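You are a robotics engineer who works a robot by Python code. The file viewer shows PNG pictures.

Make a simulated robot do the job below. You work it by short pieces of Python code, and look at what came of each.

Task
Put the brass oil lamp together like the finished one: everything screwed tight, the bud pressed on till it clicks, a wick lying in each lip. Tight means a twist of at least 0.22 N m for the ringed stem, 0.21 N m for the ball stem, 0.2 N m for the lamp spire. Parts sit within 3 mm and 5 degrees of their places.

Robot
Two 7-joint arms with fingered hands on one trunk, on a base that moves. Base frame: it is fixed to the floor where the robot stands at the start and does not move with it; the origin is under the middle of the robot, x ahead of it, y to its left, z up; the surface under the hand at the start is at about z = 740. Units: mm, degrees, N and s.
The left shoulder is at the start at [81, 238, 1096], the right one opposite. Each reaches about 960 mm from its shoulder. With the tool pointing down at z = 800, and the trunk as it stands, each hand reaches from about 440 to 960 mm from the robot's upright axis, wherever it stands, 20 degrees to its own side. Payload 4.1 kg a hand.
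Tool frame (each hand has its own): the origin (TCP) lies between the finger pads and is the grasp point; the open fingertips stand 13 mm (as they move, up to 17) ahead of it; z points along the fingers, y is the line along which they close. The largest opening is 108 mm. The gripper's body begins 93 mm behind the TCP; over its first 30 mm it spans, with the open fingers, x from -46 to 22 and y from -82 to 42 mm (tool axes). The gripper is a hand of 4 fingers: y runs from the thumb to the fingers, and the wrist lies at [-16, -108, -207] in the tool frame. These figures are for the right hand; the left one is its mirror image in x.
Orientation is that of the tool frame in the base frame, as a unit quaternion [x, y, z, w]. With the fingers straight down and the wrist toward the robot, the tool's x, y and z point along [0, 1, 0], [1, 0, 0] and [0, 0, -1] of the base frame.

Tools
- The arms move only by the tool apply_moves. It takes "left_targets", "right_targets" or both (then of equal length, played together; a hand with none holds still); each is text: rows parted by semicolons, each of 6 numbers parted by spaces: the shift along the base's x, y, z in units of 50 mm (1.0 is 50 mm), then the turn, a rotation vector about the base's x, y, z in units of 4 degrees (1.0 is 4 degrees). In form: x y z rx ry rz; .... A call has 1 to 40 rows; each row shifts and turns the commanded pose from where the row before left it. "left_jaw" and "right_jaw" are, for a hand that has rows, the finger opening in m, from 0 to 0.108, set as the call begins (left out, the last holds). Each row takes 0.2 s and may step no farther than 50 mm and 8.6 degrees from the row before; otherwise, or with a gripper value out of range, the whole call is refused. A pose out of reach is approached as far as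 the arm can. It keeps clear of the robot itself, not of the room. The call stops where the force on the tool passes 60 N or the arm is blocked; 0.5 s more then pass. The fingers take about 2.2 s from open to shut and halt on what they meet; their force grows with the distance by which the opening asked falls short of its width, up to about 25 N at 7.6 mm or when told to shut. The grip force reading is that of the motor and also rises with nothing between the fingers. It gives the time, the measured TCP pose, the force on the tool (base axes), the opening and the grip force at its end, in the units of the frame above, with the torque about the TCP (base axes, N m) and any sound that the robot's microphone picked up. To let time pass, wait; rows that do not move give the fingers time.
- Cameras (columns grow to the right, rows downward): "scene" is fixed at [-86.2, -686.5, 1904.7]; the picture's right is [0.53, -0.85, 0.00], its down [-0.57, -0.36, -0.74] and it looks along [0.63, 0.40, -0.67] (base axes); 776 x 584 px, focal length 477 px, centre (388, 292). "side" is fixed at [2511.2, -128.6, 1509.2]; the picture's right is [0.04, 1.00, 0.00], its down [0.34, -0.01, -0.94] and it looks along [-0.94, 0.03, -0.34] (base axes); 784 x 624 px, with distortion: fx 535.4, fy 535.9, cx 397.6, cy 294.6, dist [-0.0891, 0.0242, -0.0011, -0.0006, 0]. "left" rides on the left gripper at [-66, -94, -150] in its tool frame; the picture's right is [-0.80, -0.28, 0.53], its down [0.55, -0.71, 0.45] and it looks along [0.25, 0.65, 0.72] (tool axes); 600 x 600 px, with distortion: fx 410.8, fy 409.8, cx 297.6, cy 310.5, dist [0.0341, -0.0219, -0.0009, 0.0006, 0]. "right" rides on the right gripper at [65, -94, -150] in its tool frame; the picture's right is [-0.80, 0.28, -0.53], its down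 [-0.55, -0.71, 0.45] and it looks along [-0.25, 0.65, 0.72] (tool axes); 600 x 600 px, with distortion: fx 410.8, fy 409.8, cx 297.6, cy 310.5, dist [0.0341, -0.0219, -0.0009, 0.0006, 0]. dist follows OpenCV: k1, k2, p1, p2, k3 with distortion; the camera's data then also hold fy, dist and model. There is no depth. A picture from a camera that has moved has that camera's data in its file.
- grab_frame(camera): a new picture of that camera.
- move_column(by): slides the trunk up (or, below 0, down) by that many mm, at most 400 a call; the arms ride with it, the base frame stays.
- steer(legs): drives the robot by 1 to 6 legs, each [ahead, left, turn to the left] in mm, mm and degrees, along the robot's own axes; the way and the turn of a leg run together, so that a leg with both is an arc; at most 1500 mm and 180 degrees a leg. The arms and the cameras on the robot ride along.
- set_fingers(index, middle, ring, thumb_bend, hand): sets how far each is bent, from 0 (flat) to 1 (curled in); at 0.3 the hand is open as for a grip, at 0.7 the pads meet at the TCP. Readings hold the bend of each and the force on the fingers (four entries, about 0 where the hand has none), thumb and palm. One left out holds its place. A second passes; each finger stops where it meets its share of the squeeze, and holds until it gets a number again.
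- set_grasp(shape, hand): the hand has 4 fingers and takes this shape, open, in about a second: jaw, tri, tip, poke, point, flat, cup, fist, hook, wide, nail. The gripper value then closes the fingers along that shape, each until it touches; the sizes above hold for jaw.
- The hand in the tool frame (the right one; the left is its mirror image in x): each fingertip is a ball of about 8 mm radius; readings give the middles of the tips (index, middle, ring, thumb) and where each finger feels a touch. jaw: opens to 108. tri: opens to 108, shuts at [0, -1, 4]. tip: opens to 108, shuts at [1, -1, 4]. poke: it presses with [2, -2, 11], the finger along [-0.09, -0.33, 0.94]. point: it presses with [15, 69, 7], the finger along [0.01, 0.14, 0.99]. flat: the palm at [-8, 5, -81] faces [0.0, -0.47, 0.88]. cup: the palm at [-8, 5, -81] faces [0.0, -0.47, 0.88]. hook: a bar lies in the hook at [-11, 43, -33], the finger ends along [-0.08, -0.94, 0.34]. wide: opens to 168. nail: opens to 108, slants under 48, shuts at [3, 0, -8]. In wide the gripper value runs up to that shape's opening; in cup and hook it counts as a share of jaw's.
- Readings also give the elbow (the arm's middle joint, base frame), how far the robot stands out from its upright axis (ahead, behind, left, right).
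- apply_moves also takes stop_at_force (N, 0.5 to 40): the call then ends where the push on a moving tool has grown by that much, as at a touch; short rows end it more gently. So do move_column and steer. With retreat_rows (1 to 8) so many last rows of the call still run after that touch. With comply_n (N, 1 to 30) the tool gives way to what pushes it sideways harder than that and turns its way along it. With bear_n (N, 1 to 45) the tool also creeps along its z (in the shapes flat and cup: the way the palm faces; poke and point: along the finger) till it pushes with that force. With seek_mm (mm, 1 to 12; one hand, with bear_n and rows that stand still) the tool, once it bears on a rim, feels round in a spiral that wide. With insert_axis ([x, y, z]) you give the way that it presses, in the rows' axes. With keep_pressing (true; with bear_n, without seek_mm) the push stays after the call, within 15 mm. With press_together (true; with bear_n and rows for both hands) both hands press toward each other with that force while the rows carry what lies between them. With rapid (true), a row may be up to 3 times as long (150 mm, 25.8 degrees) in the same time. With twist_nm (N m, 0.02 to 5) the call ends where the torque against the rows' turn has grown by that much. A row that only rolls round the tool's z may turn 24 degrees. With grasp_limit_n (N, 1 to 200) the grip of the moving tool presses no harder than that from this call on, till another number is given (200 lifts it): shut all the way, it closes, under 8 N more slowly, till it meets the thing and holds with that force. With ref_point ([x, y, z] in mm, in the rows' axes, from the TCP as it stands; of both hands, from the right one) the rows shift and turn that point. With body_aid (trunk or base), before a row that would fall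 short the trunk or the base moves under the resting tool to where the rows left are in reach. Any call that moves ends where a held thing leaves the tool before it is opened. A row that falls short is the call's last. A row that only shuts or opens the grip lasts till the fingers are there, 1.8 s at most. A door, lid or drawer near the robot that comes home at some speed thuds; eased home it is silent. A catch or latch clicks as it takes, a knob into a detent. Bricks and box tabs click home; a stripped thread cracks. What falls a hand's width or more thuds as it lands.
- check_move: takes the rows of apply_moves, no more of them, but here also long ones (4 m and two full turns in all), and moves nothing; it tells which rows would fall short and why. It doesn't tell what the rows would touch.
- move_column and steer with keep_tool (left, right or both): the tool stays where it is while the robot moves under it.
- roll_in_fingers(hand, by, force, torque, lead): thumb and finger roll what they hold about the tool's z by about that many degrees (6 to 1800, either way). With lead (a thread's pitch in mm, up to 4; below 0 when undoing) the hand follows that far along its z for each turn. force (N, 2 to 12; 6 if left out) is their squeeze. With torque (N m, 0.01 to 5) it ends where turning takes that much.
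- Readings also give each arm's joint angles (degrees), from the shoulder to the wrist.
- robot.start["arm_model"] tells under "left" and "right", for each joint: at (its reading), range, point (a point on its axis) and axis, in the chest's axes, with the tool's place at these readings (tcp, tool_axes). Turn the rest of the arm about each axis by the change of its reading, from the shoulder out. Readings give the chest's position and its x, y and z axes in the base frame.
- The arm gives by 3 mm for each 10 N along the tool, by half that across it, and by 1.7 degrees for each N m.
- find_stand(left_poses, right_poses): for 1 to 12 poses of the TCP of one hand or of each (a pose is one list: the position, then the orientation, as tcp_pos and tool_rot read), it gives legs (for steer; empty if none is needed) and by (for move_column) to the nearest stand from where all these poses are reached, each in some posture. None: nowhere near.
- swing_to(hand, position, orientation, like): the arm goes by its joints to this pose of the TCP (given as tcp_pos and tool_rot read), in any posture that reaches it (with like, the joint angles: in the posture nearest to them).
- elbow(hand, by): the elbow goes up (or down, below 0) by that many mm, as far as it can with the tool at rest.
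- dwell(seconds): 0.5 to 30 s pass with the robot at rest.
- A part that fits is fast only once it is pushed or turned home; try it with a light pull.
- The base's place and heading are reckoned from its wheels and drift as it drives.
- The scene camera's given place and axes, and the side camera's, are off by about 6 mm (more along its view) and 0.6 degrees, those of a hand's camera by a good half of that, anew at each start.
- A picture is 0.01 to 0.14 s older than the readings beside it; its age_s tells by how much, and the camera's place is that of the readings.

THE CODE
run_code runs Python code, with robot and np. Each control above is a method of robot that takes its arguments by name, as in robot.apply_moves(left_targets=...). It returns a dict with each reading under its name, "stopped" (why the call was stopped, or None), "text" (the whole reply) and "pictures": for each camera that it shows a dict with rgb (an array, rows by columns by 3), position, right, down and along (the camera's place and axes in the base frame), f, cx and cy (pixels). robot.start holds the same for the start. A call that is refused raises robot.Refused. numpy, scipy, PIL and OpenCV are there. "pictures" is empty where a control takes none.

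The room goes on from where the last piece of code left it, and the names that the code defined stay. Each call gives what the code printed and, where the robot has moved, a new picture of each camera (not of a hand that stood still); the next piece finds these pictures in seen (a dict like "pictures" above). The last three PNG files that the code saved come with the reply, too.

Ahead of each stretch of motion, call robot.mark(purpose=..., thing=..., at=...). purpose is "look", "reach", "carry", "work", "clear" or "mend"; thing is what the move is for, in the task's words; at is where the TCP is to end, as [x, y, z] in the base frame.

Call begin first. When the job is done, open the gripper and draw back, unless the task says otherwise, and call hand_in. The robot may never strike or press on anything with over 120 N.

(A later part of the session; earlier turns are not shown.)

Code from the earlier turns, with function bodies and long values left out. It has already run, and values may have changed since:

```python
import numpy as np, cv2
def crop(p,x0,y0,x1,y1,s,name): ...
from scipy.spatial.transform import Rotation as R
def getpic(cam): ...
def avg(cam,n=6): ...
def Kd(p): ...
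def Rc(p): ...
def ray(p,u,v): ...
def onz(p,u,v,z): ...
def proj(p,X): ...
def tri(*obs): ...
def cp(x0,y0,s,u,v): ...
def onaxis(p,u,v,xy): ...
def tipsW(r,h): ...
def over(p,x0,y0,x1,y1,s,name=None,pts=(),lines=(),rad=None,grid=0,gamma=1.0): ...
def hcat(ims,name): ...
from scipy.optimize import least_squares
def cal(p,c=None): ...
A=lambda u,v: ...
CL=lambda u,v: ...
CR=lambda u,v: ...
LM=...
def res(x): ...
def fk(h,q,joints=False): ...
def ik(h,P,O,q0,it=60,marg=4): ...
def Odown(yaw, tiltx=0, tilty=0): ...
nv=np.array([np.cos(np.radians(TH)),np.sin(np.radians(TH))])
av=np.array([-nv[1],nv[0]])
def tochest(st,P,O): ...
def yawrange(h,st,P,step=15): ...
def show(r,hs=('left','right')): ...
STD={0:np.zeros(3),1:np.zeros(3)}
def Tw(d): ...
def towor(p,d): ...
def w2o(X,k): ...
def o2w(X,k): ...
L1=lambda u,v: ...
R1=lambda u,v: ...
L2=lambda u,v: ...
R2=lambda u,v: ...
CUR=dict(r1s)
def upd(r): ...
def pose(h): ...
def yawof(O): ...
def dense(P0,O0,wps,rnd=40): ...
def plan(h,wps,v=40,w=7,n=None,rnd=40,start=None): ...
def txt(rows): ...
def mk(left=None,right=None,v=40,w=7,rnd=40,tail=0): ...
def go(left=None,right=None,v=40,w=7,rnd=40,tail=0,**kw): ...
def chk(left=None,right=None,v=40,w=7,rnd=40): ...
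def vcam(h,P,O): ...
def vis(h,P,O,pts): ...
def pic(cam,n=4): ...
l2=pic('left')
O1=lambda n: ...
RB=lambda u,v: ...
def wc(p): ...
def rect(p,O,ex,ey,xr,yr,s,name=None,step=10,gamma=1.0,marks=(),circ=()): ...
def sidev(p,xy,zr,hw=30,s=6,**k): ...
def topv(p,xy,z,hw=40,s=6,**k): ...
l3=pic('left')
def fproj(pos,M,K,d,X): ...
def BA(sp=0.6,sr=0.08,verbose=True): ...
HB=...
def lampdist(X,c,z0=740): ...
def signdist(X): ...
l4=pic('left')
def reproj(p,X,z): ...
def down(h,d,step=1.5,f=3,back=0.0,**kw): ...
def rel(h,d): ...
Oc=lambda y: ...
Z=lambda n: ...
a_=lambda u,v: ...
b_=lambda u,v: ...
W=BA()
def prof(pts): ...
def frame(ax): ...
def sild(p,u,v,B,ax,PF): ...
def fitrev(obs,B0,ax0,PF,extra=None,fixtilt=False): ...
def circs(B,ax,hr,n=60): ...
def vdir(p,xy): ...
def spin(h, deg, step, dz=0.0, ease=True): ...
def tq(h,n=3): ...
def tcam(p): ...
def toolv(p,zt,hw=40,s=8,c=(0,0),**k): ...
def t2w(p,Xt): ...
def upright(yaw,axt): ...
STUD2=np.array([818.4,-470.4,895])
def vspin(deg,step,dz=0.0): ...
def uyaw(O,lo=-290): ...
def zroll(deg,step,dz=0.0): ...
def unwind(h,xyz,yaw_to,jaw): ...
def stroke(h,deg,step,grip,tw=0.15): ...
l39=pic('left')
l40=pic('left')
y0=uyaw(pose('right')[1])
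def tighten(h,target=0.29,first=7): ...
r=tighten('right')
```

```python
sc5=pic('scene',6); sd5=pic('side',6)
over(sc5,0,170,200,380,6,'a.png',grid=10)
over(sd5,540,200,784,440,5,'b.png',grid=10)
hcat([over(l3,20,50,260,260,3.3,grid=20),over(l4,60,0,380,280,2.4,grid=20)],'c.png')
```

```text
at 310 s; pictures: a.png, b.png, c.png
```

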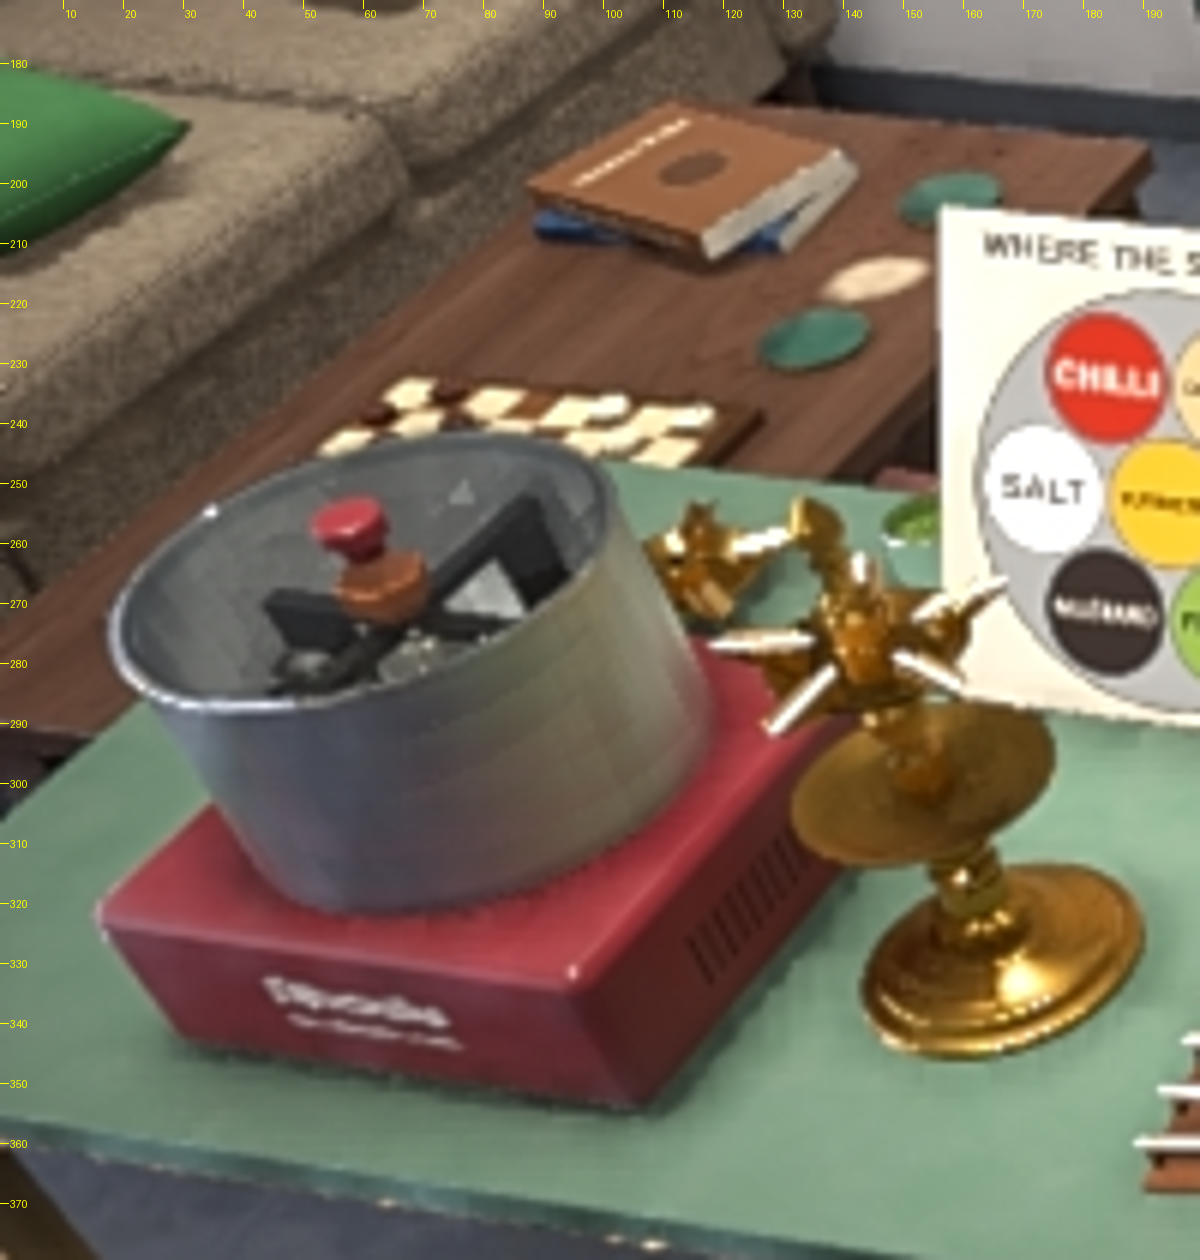

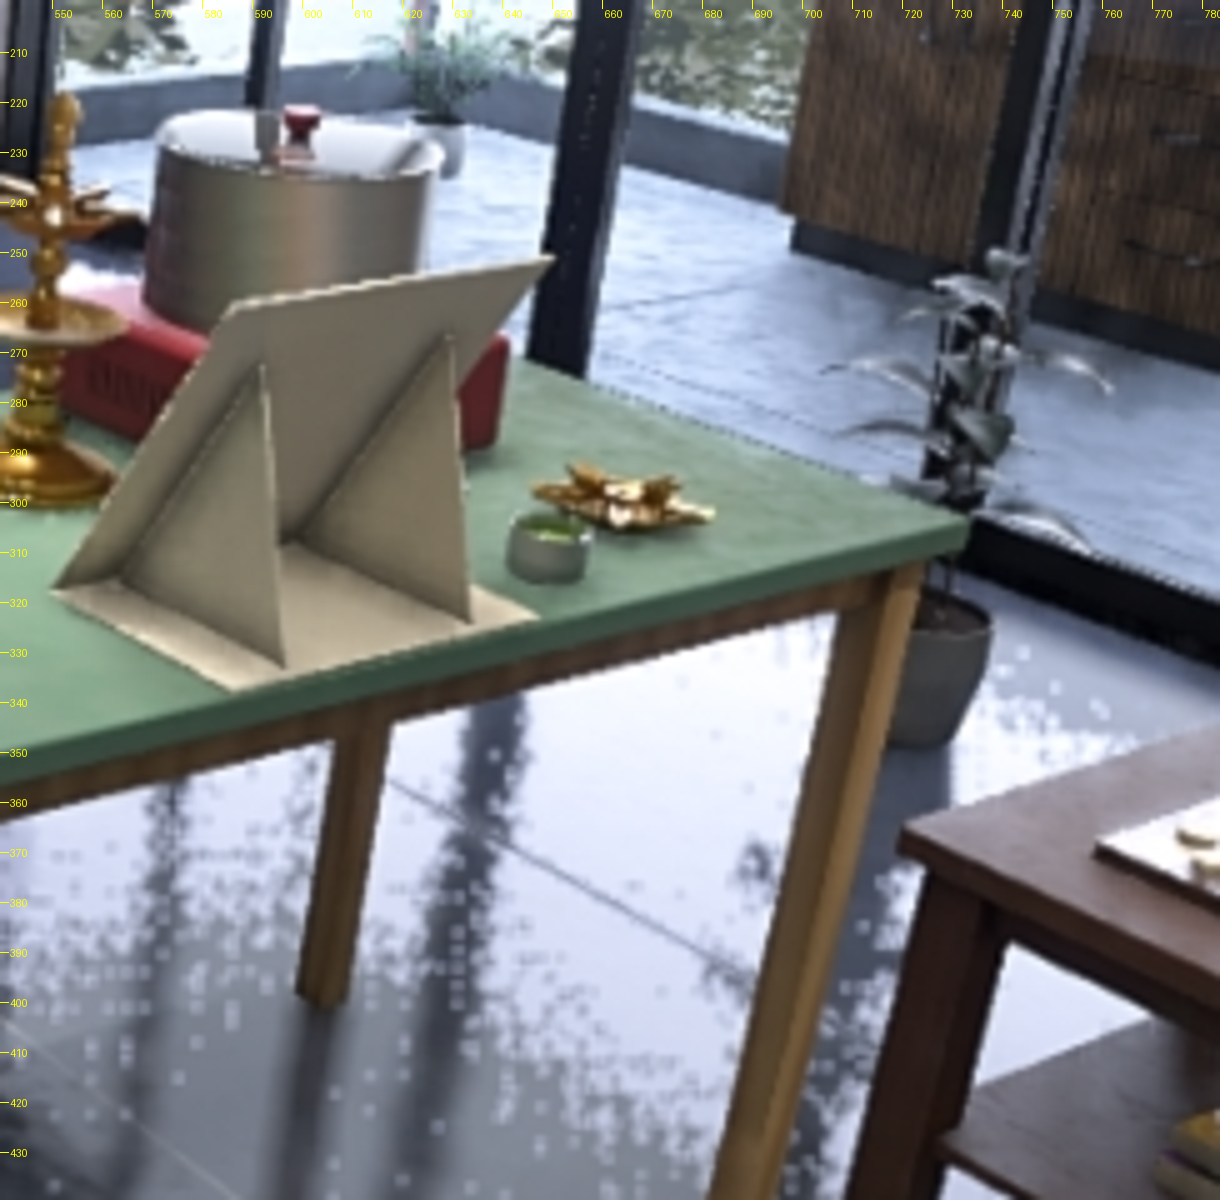

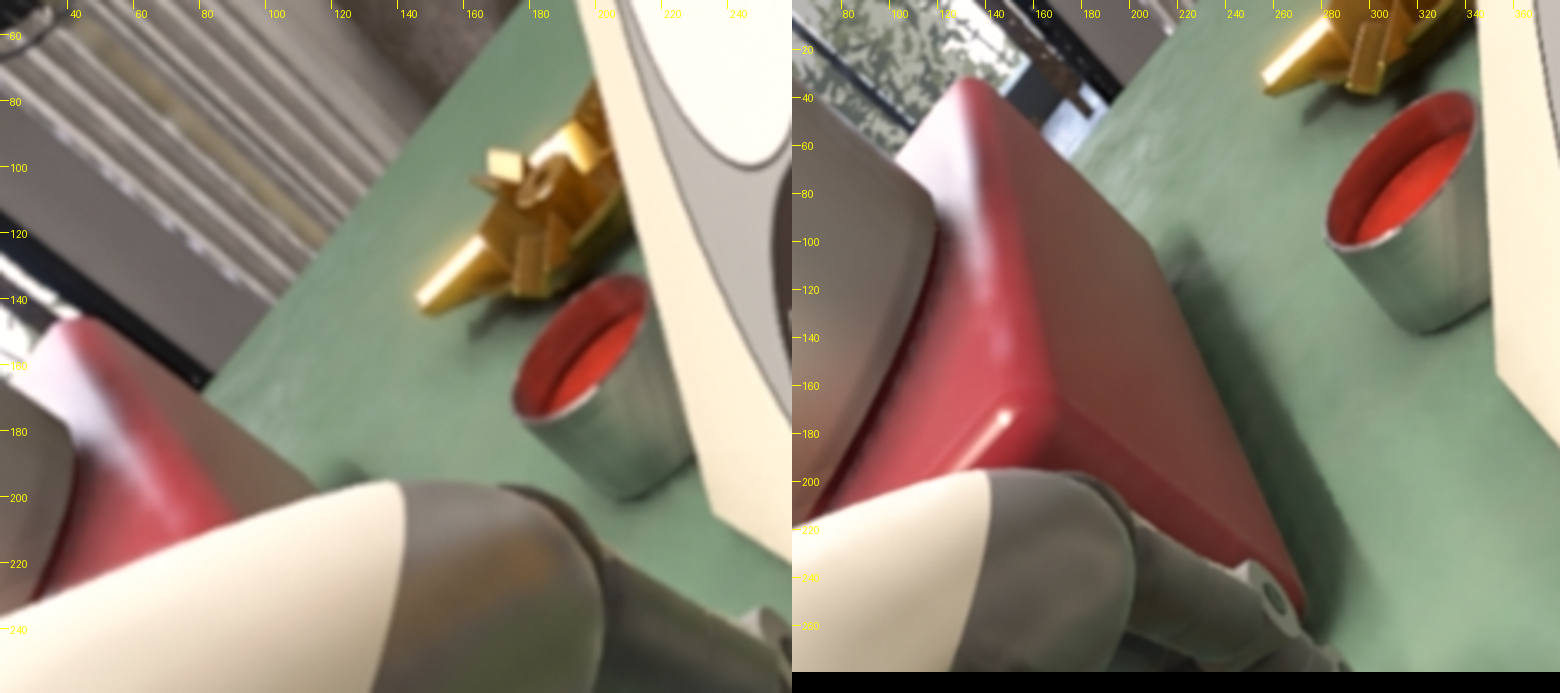

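```python
sc,sd=cal(sc5),cal(sd5)
A5=lambda u,v:cp(0,170,6,u,v); B5=lambda u,v:cp(540,200,5,u,v)
def na(X): return 'xyz %s  n %.0f a %.0f'%(np.round(X,0),X[:2]@nv,X[:2]@av)
Xb,e=tri((wc(l2),*cp(210,65,5,1304-1110,218)),(wc(l3),*cp(20,50,3.3,537,186)),(sd,*B5(625,487)));print('bowl hole',na(Xb),e)
Xk,e=tri((sc,*A5(350,517)),(sd,*B5(302,110)));print('knob',na(Xk),e)
for u,v in [(110,630),(610,480),(270,712),(480,433)]: print(' drum rim',na(onz(sc,*A5(u,v),1010)))
for u,v in [(155,143),(443,158)]: print(' drum rim side',na(onaxis(sd,*B5(u,v),Xk[:2])))
for u,v in [(180,1037),(650,1108)]: print(' base bottom',na(onz(sc,*A5(u,v),745)))
print(' base far',na(onz(sd,*B5(495,445),745)),na(onz(wc(l4),*cp(60,0,2.4,1150-792,240),745)),na(onz(wc(l4),*cp(60,0,2.4,1305-792,612),745)))
print('chilli',na(onz(wc(l4),*cp(60,0,2.4,1402-792,171),777)),na(onz(wc(l3),*cp(20,50,3.3,580,348),777)))
print('fennel',na(onz(sd,*B5(550,527),777)),na(onz(sc,*A5(935,520),777)))
print('sign',na(onz(wc(l4),*cp(60,0,2.4,1497-792,372),743)),na(onz(sd,*B5(540,617),743)),na(tri((sc,*A5(941,206)),(sd,*B5(553,257)))[0]))
print('table corner',na(onz(sd,*B5(968,518),740)))
print('legs',na(onz(sd,*B5(322,1000),0)),na(onz(sc,69,459,0)),na(onz(sd,410,458,0)),na(onz(sc,328,509,0)))
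print('coffee table corner',na(onz(sd,*B5(902,825),430)),'leg',na(onz(sd,716,453,0)),'plant',na(onz(sd,*B5(920,740),0)))
print('lamp',na(W['mdish']),'foot',na(o2w((818,-470,0),1)),'robot',na(o2w((269,-371,0),1)))
for nm,(u,v) in {'chair1':(436,303),'chair2':(330,330),'chair3':(495,280),'chair4':(245,333)}.items(): print(nm,na(onz(sd,u,v,0)))
hcat([sidev(wc(l2),Xb,(720,810),hw=85,s=5,gamma=.7),sidev(wc(l3),Xb,(720,810),hw=70,s=5,gamma=.7)],'a.png')
hcat([topv(wc(l2),Xb,768,hw=90,s=4,gamma=.7),topv(sd,Xb,768,hw=90,s=4)],'b.png')
```

```text
bowl hole xyz [ 577. 1013.  764.]  n 923 a 712 [1.5, 3.1, 4.6]
knob xyz [ 363.  794. 1028.]  n 641 a 593 [0.4, 0.4]
 drum rim xyz [ 256.  833. 1010.]  n 558 a 670
 drum rim xyz [ 463.  739. 1010.]  n 712 a 503
 drum rim xyz [ 264.  705. 1010.]  n 515 a 548
 drum rim xyz [ 451.  837. 1010.]  n 740 a 598
 drum rim side xyz [322. 686. 990.]  n 562 a 508
 drum rim side xyz [414. 899. 999.]  n 729 a 669
 base bottom xyz [189. 888. 745.]  n 517 a 746
 base bottom xyz [296. 624. 745.]  n 513 a 461
 base far xyz [410. 986. 745.]  n 759 a 752 xyz [425. 995. 745.]  n 776 a 754 xyz [531. 723. 745.]  n 769 a 462
chilli xyz [592. 837. 777.]  n 869 a 544 xyz [590. 838. 777.]  n 868 a 546
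fennel xyz [683. 896. 777.]  n 976 a 563 xyz [692. 891. 777.]  n 982 a 555
sign xyz [600. 778. 743.]  n 853 a 486 xyz [776. 849. 743.]  n 1043 a 484 xyz [ 739.  832. 1006.]  n 1003 a 482
table corner xyz [ 586. 1314.  740.]  n 1048 a 987
legs xyz [  95. 1066.    0.]  n 499 a 947 xyz [  84. 1063.    0.]  n 488 a 948 xyz [541.  -3.   0.]  n 498 a -211 xyz [513. -16.   0.]  n 467 a -213
coffee table corner xyz [ 534. 1360.  430.]  n 1017 a 1048 leg xyz [ 590. 1409.    0.]  n 1088 a 1072 plant xyz [-487. 2126.    0.]  n 371 a 2149
lamp xyz [468. 555. 880.]  n 646 a 332 foot xyz [ 821. -460.    0.]  n 580 a -741 robot xyz [ 271. -366.    0.]  n 109 a -442
chair1 xyz [-1370.   309.     0.]  n -1144 a 814
chair2 xyz [-880. -475.    0.]  n -995 a -98
chair3 xyz [-1910.   887.     0.]  n -1420 a 1556
chair4 xyz [ -845. -1054.     0.]  n -1186 a -646
at 310 s; pictures: a.png, b.png
```

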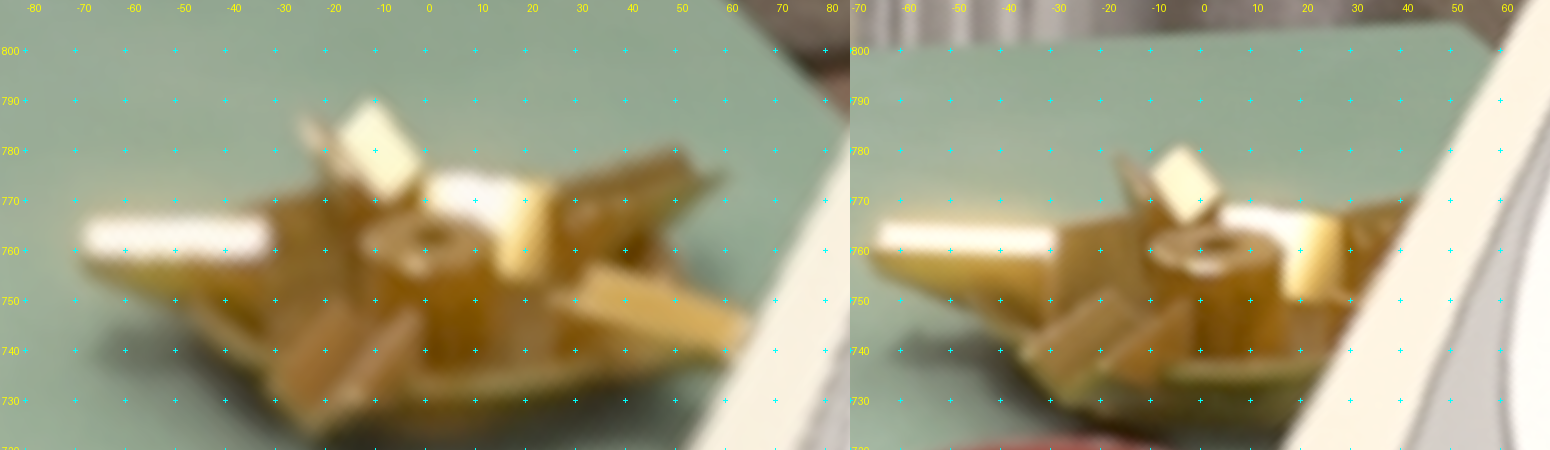

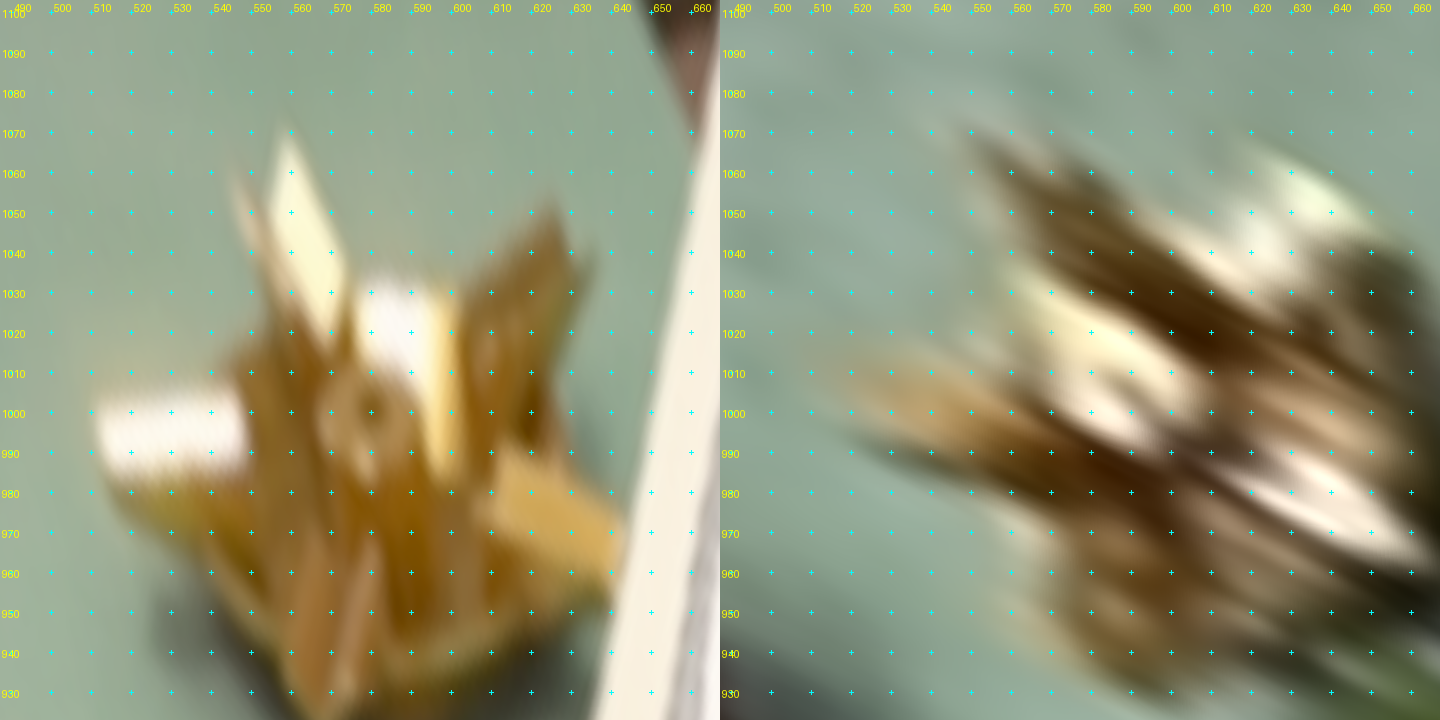

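```python
def rf(ah,le,z):
    x,y,hd=CUR['robot x, y, heading']; c_,s_=np.cos(np.radians(hd)),np.sin(np.radians(hd)); return np.array([x+ah*c_-le*s_,y+ah*s_+le*c_,z])
P,O=pose('right')
LW=[(rf(520,300,1125),Odown(-5))]
RW=[(P+[0,0,85],O),(rf(520,-290,1125),Odown(-20))]
nR=len(plan('right',RW,v=36,rnd=15)); nL=len(plan('left',LW,v=36)); n=max(nR+3,nL)
rowsR=np.vstack([np.zeros((3,6)),plan('right',RW,v=36,rnd=15,n=n-3)]); rowsL=plan('left',LW,v=36,n=n)
c=robot.check_move(left_targets=txt(rowsL),right_targets=txt(rowsR)); print(c['text'][:200])
if c['text'].startswith('every row'):
    robot.mark(purpose='clear',thing='ball stem',at=list(map(float,RW[-1][0])))
    r=upd(robot.apply_moves(left_targets=txt(rowsL),right_targets=txt(rowsR),right_jaw=0.046)); show(r); print(r['stands out'])
    l41=pic('left'); r41=pic('right')
    for h in('left','right'): print(h,'elbow',na(o2w(r[h+'_elbow'],1)))
```

```text
every row is in reach
left fingertips at the last pose, as now bent (base frame): [[674.0, 87.0, 1120.0], [675.0, 105.0, 1120.0], [641.0, 126.0, 1184.0], [619.0, 103.0, 1121.0]]
right fingertips at th
t 313.9 stopped: None | base [269.3, -371.3, 21.4] chest [274.3, -370.5, 1087.9]
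left tcp [646.7, 99.1, 1124.8] yaw -5.4 z [-0.003, 0.0, -1.0] F [-0.8, -0.3, -0.2] T [0.02, 0.01, 0.04] gap 39.6 grip 0.0 tri
   ff [0.1, 0.1, 0.0, 0.0, 0.1, 0.0] tips [[-8.9, 28.1, 4.0], [9.5, 27.6, 4.0], [26.5, -7.5, -60.2], [2.3, -28.0, 3.3]] q [62.1, 87.7, -21.5, 128.8, 98.8, -82.7, 35.2] elb [267.5, 260.2, 1168.6]
right tcp [859.7, -452.4, 1125.2] yaw -21.2 z [0.003, -0.001, -1.0] F [0.6, 0.6, -0.2] T [0.02, -0.02, 0.0] gap 47.7 grip 0.2 tri
   ff [0.1, 0.1, 0.1, 0.0, 0.0, 0.0] tips [[9.4, 31.3, 3.9], [-9.0, 31.1, 4.0], [-27.3, -7.9, -60.1], [-3.1, -32.1, 3.1]] q [126.3, 81.1, -96.1, 112.2, -91.3, 97.1, -87.8] elb [687.4, -753.1, 1328.3]
   extra {"left joints allow a turn about the tool's z of": [190.0, -170.0], "right joints allow a turn about the tool's z of": [280.0, -70.0]}
[589.0, 289.0, 662.0, 591.0]
left elbow xyz [ 264.  265. 1169.]  n 346 a 143
right elbow xyz [ 693. -744. 1328.]  n 352 a -954
at 314 s; pictures: scene, right, left, side
```

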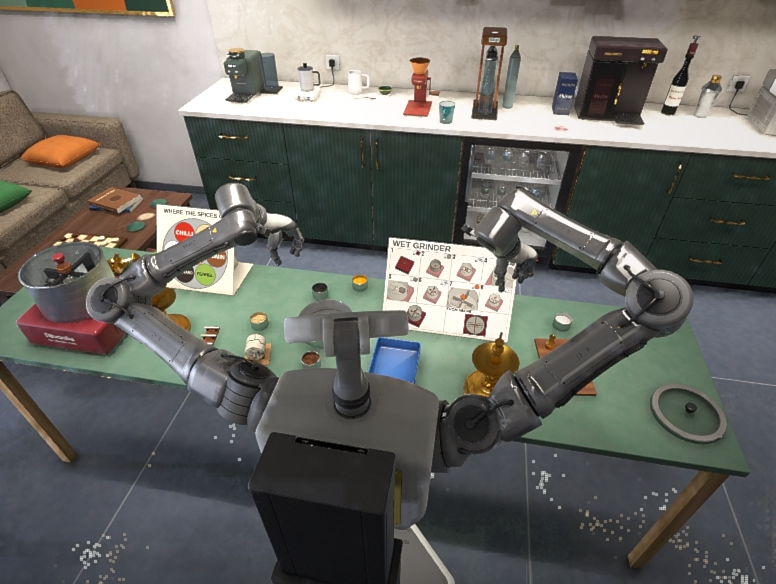

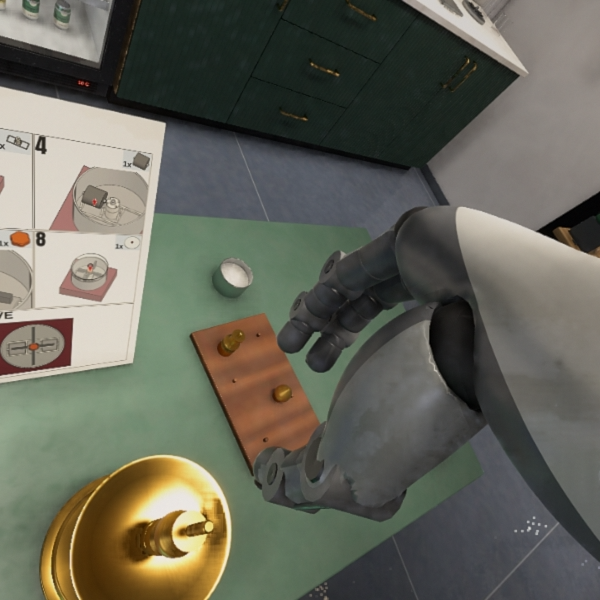

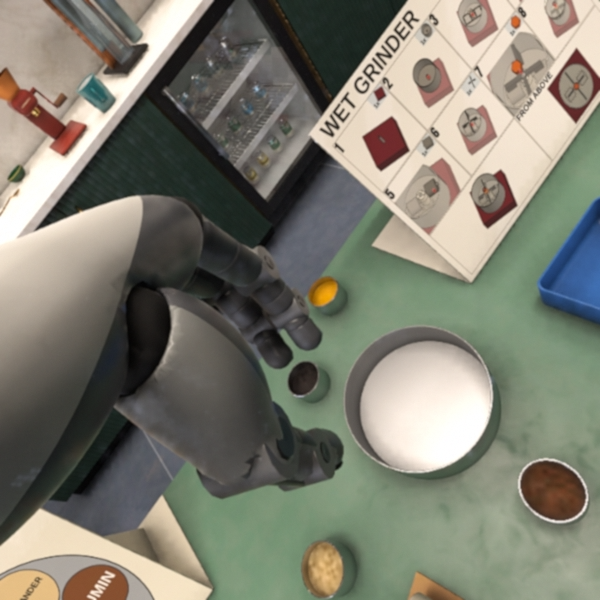

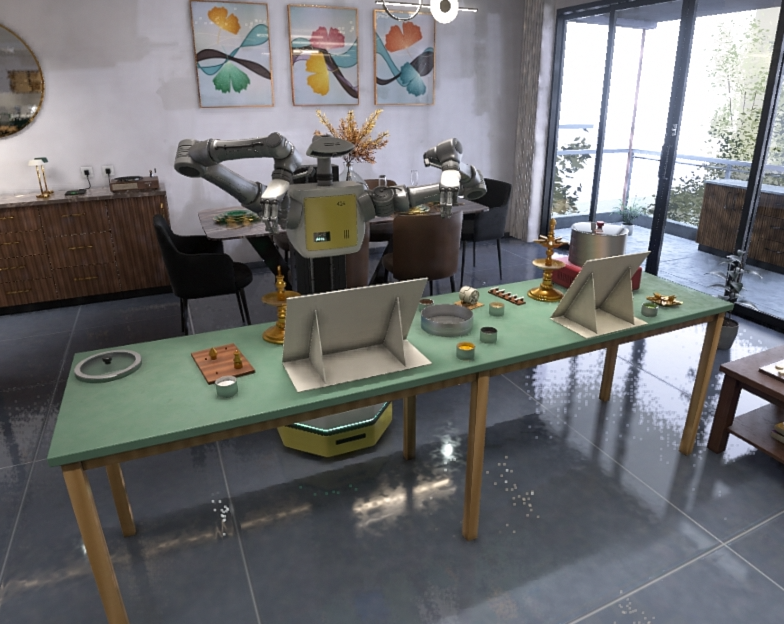

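```python
robot.mark(purpose='reach',thing='oil bowl',at=list(map(float,rf(495,1310,1125))))
r=upd(robot.steer(legs=[[-25,1010,0]])); show(r)
ST=2; STD[2]=STD[1].copy()
l42=pic('left'); r42=pic('right')
```

```text
t 319.2 stopped: None | base [-116.8, 556.3, 21.6] chest [-112.2, 559.9, 1089.5]
left tcp [259.3, 1027.8, 1125.0] yaw -5.1 z [-0.006, 0.0, -1.0] F [0.2, 0.1, 0.6] T [-0.02, 0.02, 0.02] gap 39.6 grip 0.1 tri
   ff [0.0, 0.0, 0.1, 0.1, 0.1, 0.0] tips [[-8.9, 28.1, 4.0], [9.5, 27.6, 4.0], [26.5, -7.5, -60.2], [2.3, -28.0, 3.3]] q [62.2, 87.6, -21.5, 128.7, 98.8, -82.7, 35.2] elb [-117.4, 1191.3, 1168.3]
right tcp [472.3, 476.4, 1125.7] yaw -20.9 z [0.003, -0.001, -1.0] F [-0.6, 0.5, -0.6] T [0.05, 0.0, -0.01] gap 47.7 grip 0.1 tri
   ff [0.0, 0.1, 0.0, 0.1, 0.1, 0.0] tips [[9.4, 31.3, 3.9], [-9.0, 31.1, 4.0], [-27.3, -7.9, -60.1], [-3.1, -32.1, 3.1]] q [126.3, 81.1, -96.1, 112.2, -91.3, 97.1, -87.8] elb [300.6, 172.0, 1329.1]
at 319 s; pictures: scene, right, left, side
```

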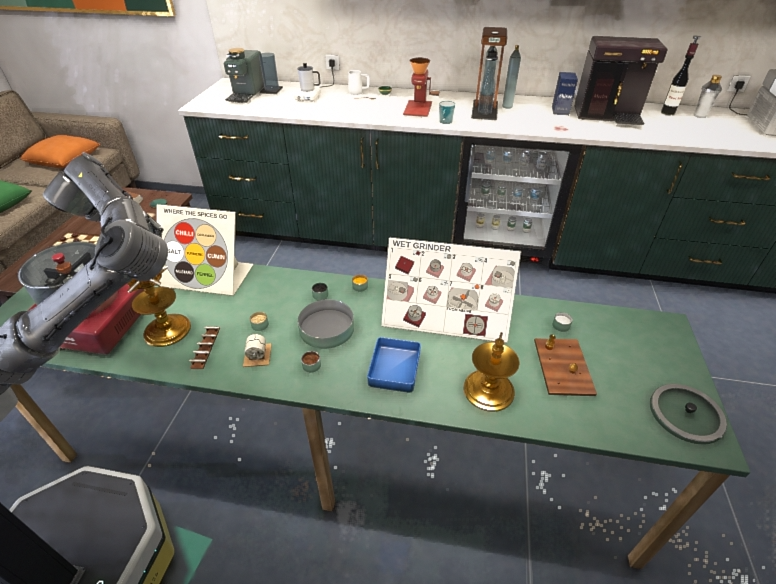

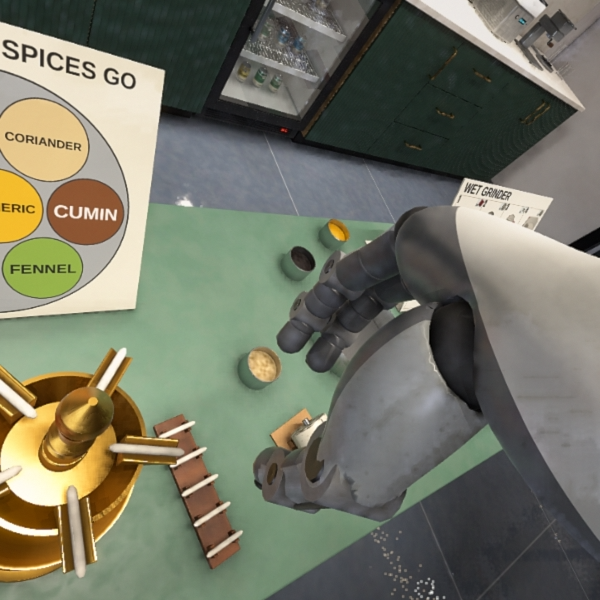

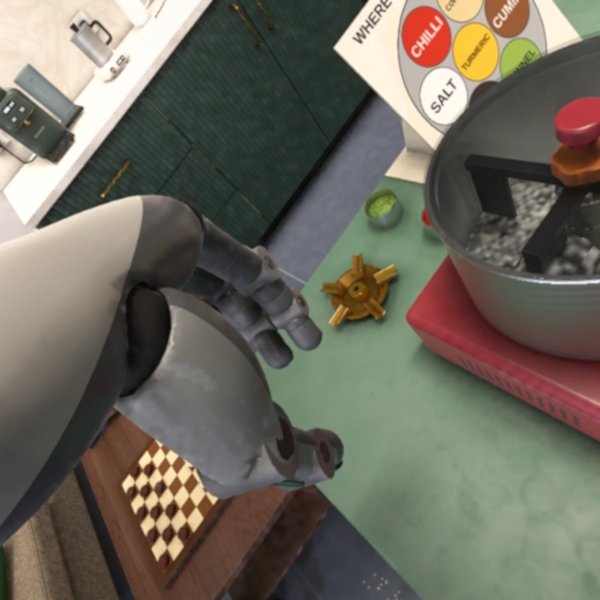

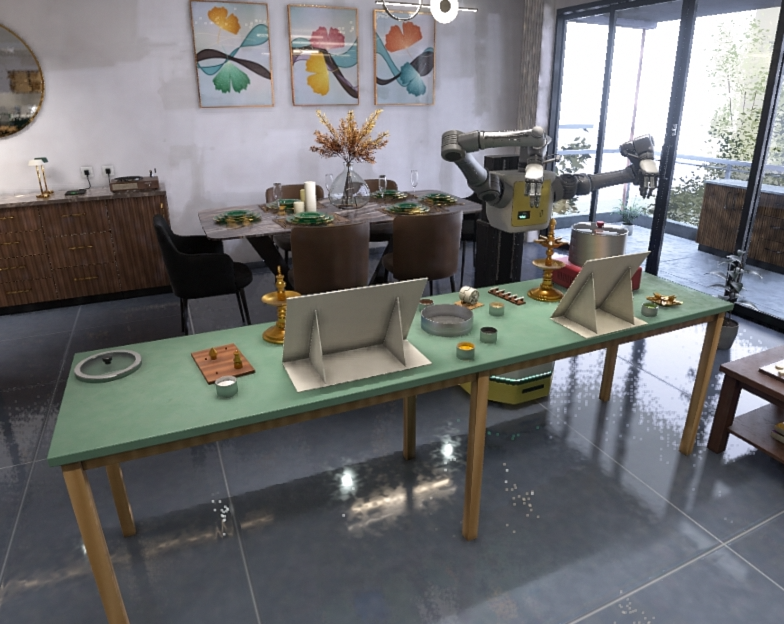

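```python
r42=pic('right',8)
over(cal(r42),0,330,260,600,4.5,'a.png',grid=20,gamma=.85)
over(cal(l42),310,170,440,340,7,'b.png',grid=10,gamma=.75,pts=[w2o(Xb,2)])
over(cal(r42),100,200,360,330,4.5,'c.png',grid=20,pts=[w2o(W[n],2) for n in('turm','must','s2corner')])
```

```text
at 319 s; pictures: a.png, b.png, c.png
```

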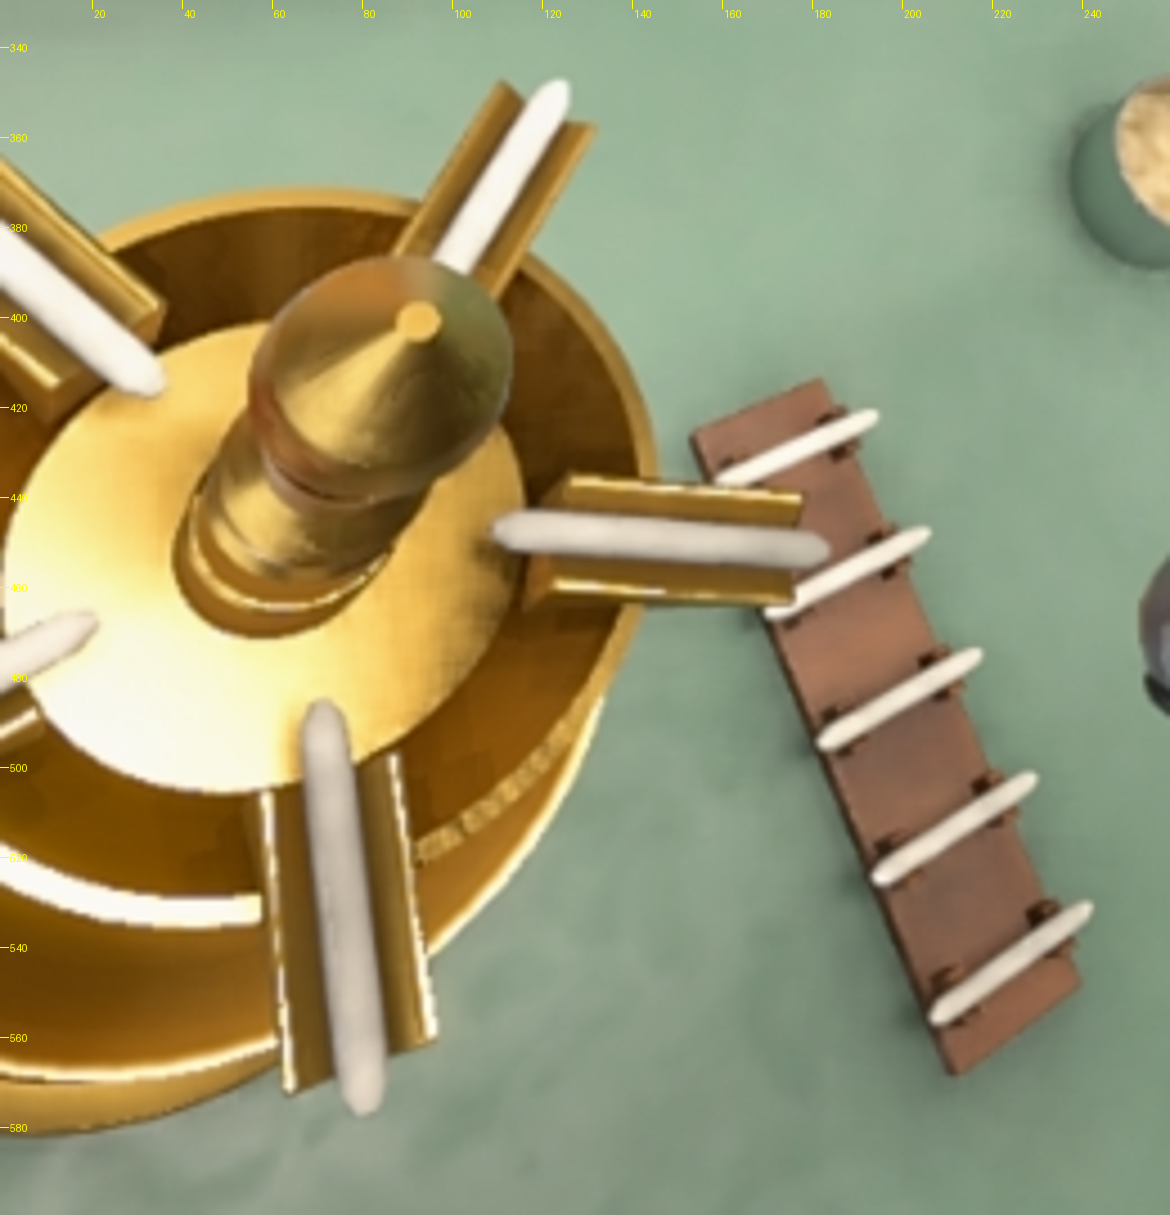

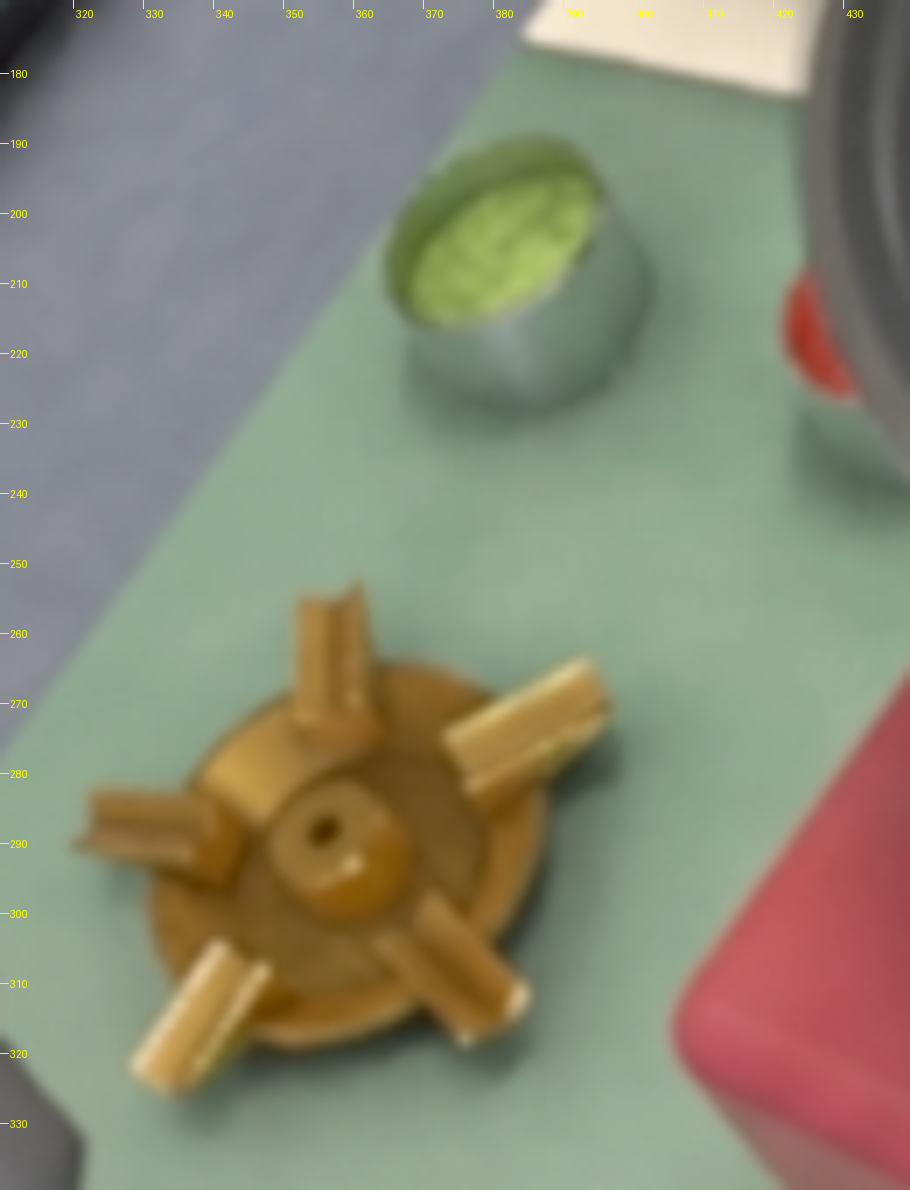

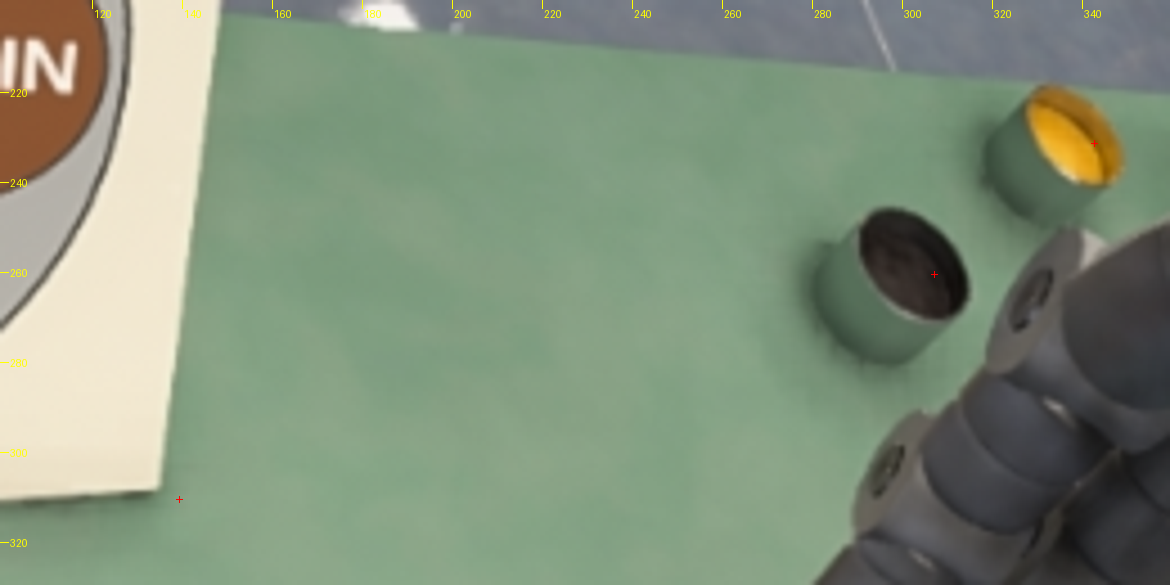

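```python
RA=lambda u,v:(r42,*cp(0,330,4.5,u,v)); RC=lambda u,v:(r42,*cp(100,200,4.5,u,v))
LM['w0a']+=[RA(879,413)]; LM['rackc']+=[RA(693,432)]; LM['rackd']+=[RA(821,378)]
LM['must']+=[RC(914,264)]; LM['turm']+=[RC(1075,135)]; LM['s2corner']+=[RC(160,490)]
LM['bowl']=[(l2,*cp(210,65,5,1304-1110,218)),(l3,*cp(20,50,3.3,537,186)),(l42,*cp(310,170,7,325,830))]
LM['s2backL']=[(sd5,*B5(540,617)),(l42,*cp(310,170,7,522,37))]
LM['fennel']=[(sd5,*B5(550,527)),(l42,*cp(310,170,7,495,231))]
LM['mbud']=[RA(419,321),(sc5,*A5(795,497)),(sd5,*B5(65,94))]
W=BA(verbose=False)
for n in ['bowl','mbud','w0a','w0b']: print(n,W[n],O1(n),[ (p['cam'][0:2],np.round(proj(wc(p),W[n])[0]-[u,v],1).tolist()) for p,u,v in LM[n]])
c=wc(r42)
obsw=[(0,0,492,531),(0,1,829,552),(-1,0,323,699),(-1,1,368,1115),(1,1,562,79),(2,0,166,391),(3,0,97,618)]
obsl=[(0,0,1,570,476),(0,1,1,802,494),(0,0,-1,550,590),(0,1,-1,795,601),(-1,0,-1,266,790),(-1,1,-1,290,1095),(-1,0,1,394,755),(-1,1,1,436,1040),(1,1,1,503,80),(1,1,-1,597,125),(2,0,-1,166,300),(2,0,1,55,390)]
def resw(x):
    cx,cy,ph,ri,ro,zi,zo,li,lo,hw,zl=x; r=[]
    for k,e,u,v in obsw:
        a=np.radians(ph+72*k); rr=(ri,ro)[e]; r+=list(proj(c,(cx+rr*np.cos(a),cy+rr*np.sin(a),(zi,zo)[e]))[0]-cp(0,330,4.5,u,v))
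    for k,e,s,u,v in obsl:
        a=np.radians(ph+72*k); rr=(li,lo)[e]; r+=list(proj(c,(cx+rr*np.cos(a)-s*hw*np.sin(a),cy+rr*np.sin(a)+s*hw*np.cos(a),zl))[0]-cp(0,330,4.5,u,v))
    r+=[(cx-W['mbud'][0])/1.5,(cy-W['mbud'][1])/1.5,(ro-ri-50.5)*2]
    return np.array(r)
so=least_squares(resw,[467,555,-70,23,73,978,978,32,69,8,980],loss='soft_l1'); print(np.round(so.x,1).tolist(),np.round(so.fun,1))
MW=so.x
topv(c,MW[:2],MW[5],hw=85,s=6,gamma=.85,circ=[(MW[0],MW[1],MW[3]),(MW[0],MW[1],MW[4])],name='a.png')
```

```text
cost 48.292347346030716 n 182
scene [-0.56, -2.4, 9.47, 0.61, -0.3, -0.1]
side [-0.7, 4.04, 2.99, -0.12, -0.06, -0.01]
left [-0.49, 1.48, -1.45, -0.26, -0.28, -0.08]
right [-0.48, -1.4, -0.37, 0.14, 0.38, 0.58]
stand 1 [-0.53, 8.78, 0.47]
stand 2 [-4.42, 2.75, 0.35]
bowl [ 579.6 1009.3  762.9] [ 590.8 1007.2  762.9] [('le', [1.1, 0.4]), ('le', [0.0, -0.8]), ('le', [0.2, 0.4])]
mbud [ 468.8  553.5 1068.3] [ 477.2  552.1 1068.3] [('ri', [0.7, -0.5]), ('sc', [0.8, 0.1]), ('si', [0.1, -1.0])]
w0a [561.9 400.7 761.1] [569.3 398.7 761.1] [('sc', [-0.3, -0.2]), ('le', [0.4, -0.3]), ('le', [-0.0, 1.4]), ('le', [1.8, -0.2]), ('ri', [0.7, -0.6])]
w0b [535.7 443.8 760.5] [543.5 442.  760.5] [('sc', [0.0, 0.0]), ('le', [-0.5, -0.5]), ('le', [-0.1, 1.5]), ('le', [1.6, 0.5])]
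[469.7, 553.9, -88.8, 24.9, 75.3, 975.8, 975.4, 34.2, 69.9, 8.1, 977.0] [ 0.1 -0.8  0.5  0.  -0.4 -0.   0.   0.1  0.4  0.7 -0.9  0.5  0.2 -0.3  0.1 -0.3  0.9  0.2  0.4 -0.6 -0.   0.1 -1.3  0.   0.3 -0.1  0.9 -1.  -0.3  0.2 -0.1
  0.5 -0.1  0.6 -0.5  0.9 -0.2 -0.4  0.6  0.2 -0.2]
at 319 s; pictures: a.png
```

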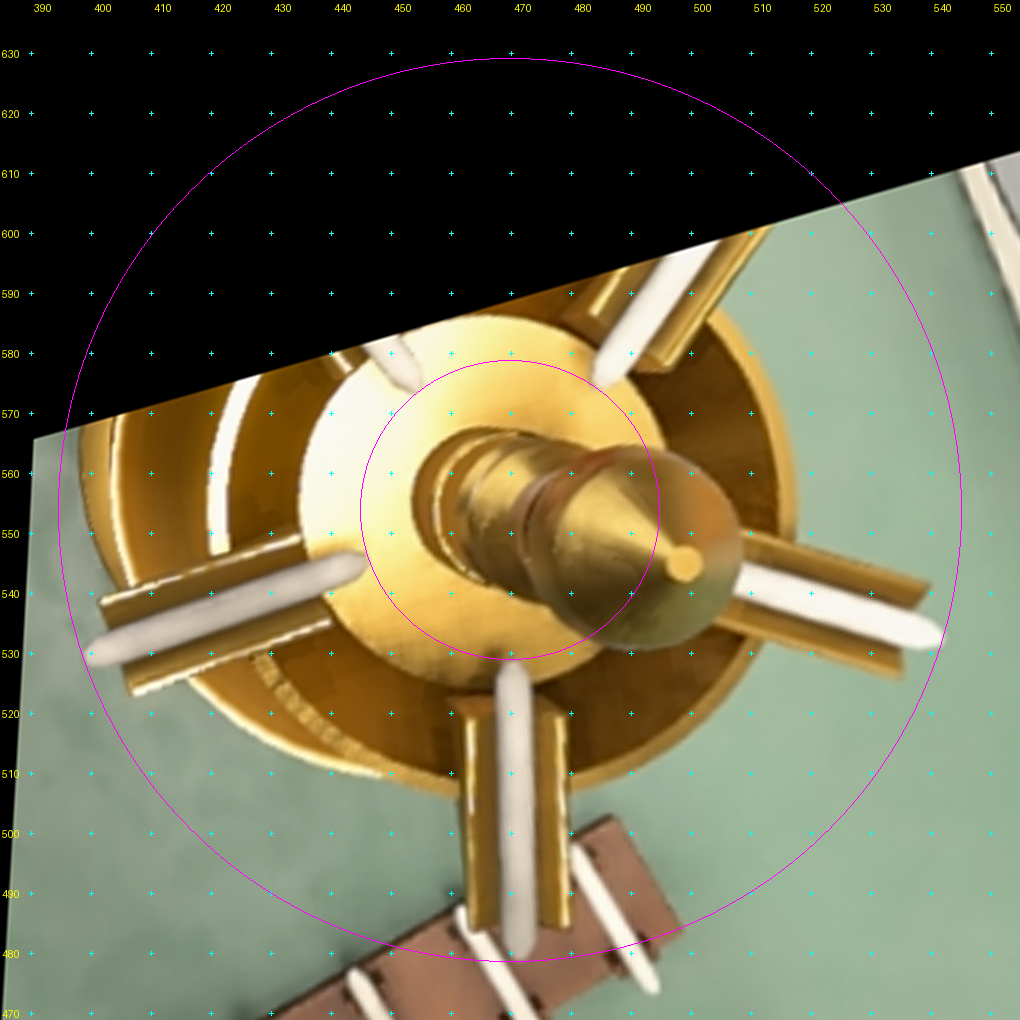

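```python
BW=O1('bowl'); topv(cal(l42),BW,762,hw=85,s=4,gamma=.7,circ=[(BW[0],BW[1],34),(BW[0],BW[1],70),(BW[0],BW[1],13)],name='a.png')
def chestst():
    c=CUR['chest position']; return (c[0],c[1],CUR['robot x, y, heading'][2],c[2])
def armpts(h,q):
    st=chestst(); P,O,J,Ax=fk(h,q,True); Rz=R.from_euler('z',st[2],degrees=True).as_matrix(); Jw=J@Rz.T+[st[0],st[1],st[3]]
    return [Jw[1]+(Jw[3]-Jw[1])*t for t in np.linspace(0,1,6)]+[Jw[3]+(Jw[5]-Jw[3])*t for t in np.linspace(0,1,7)]
def grindist(X):
    Xw=o2w(X,ST); n_,a_,z=Xw[:2]@nv,Xw[:2]@av,Xw[2]
    d1=np.hypot(max(np.hypot(n_-641,a_-593)-122,0),max(z-1035,0)); d2=np.linalg.norm([max(510-n_,n_-778,0),max(458-a_,a_-755,0),max(z-855,0)])
    return min(d1,d2)
OB=Odown(-14)
LW=[((430,1075,1010),Odown(-10)),((565,1030,890),OB),((BW[0],BW[1],792),OB)]
X,Q=dense(*pose('left'),LW+[((BW[0],BW[1],760),OB)],30); q=np.array(CUR['left_joint angles']); mh=ma=1e9
for i in range(0,len(X),40):
    q,g=ik('left',*tochest(chestst(),X[i],Q[i].as_matrix()),q)
    mh=min(mh,min(grindist(X[i]+Q[i].apply(x))-r_ for x,r_ in HB)); ma=min(ma,min(grindist(p)-65 for p in armpts('left',q)))
print('hand',mh,'arm',ma,g,q)
c=robot.check_move(**mk(LW,None,40,7,30)); print(c['text'][:200])
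```

```text
hand 49.430166190922094 arm 70.15289467931962 True [ 61.5  34.  -51.8  67.4  64.4 -55.7   3.7]
every row is in reach
left fingertips at the last pose, as now bent (base frame): [[616.0, 993.0, 787.0], [620.0, 1011.0, 787.0], [589.0, 1037.0, 851.0], [564.0, 1017.0, 788.0]]
at 319 s; pictures: scene, side, a.png
```

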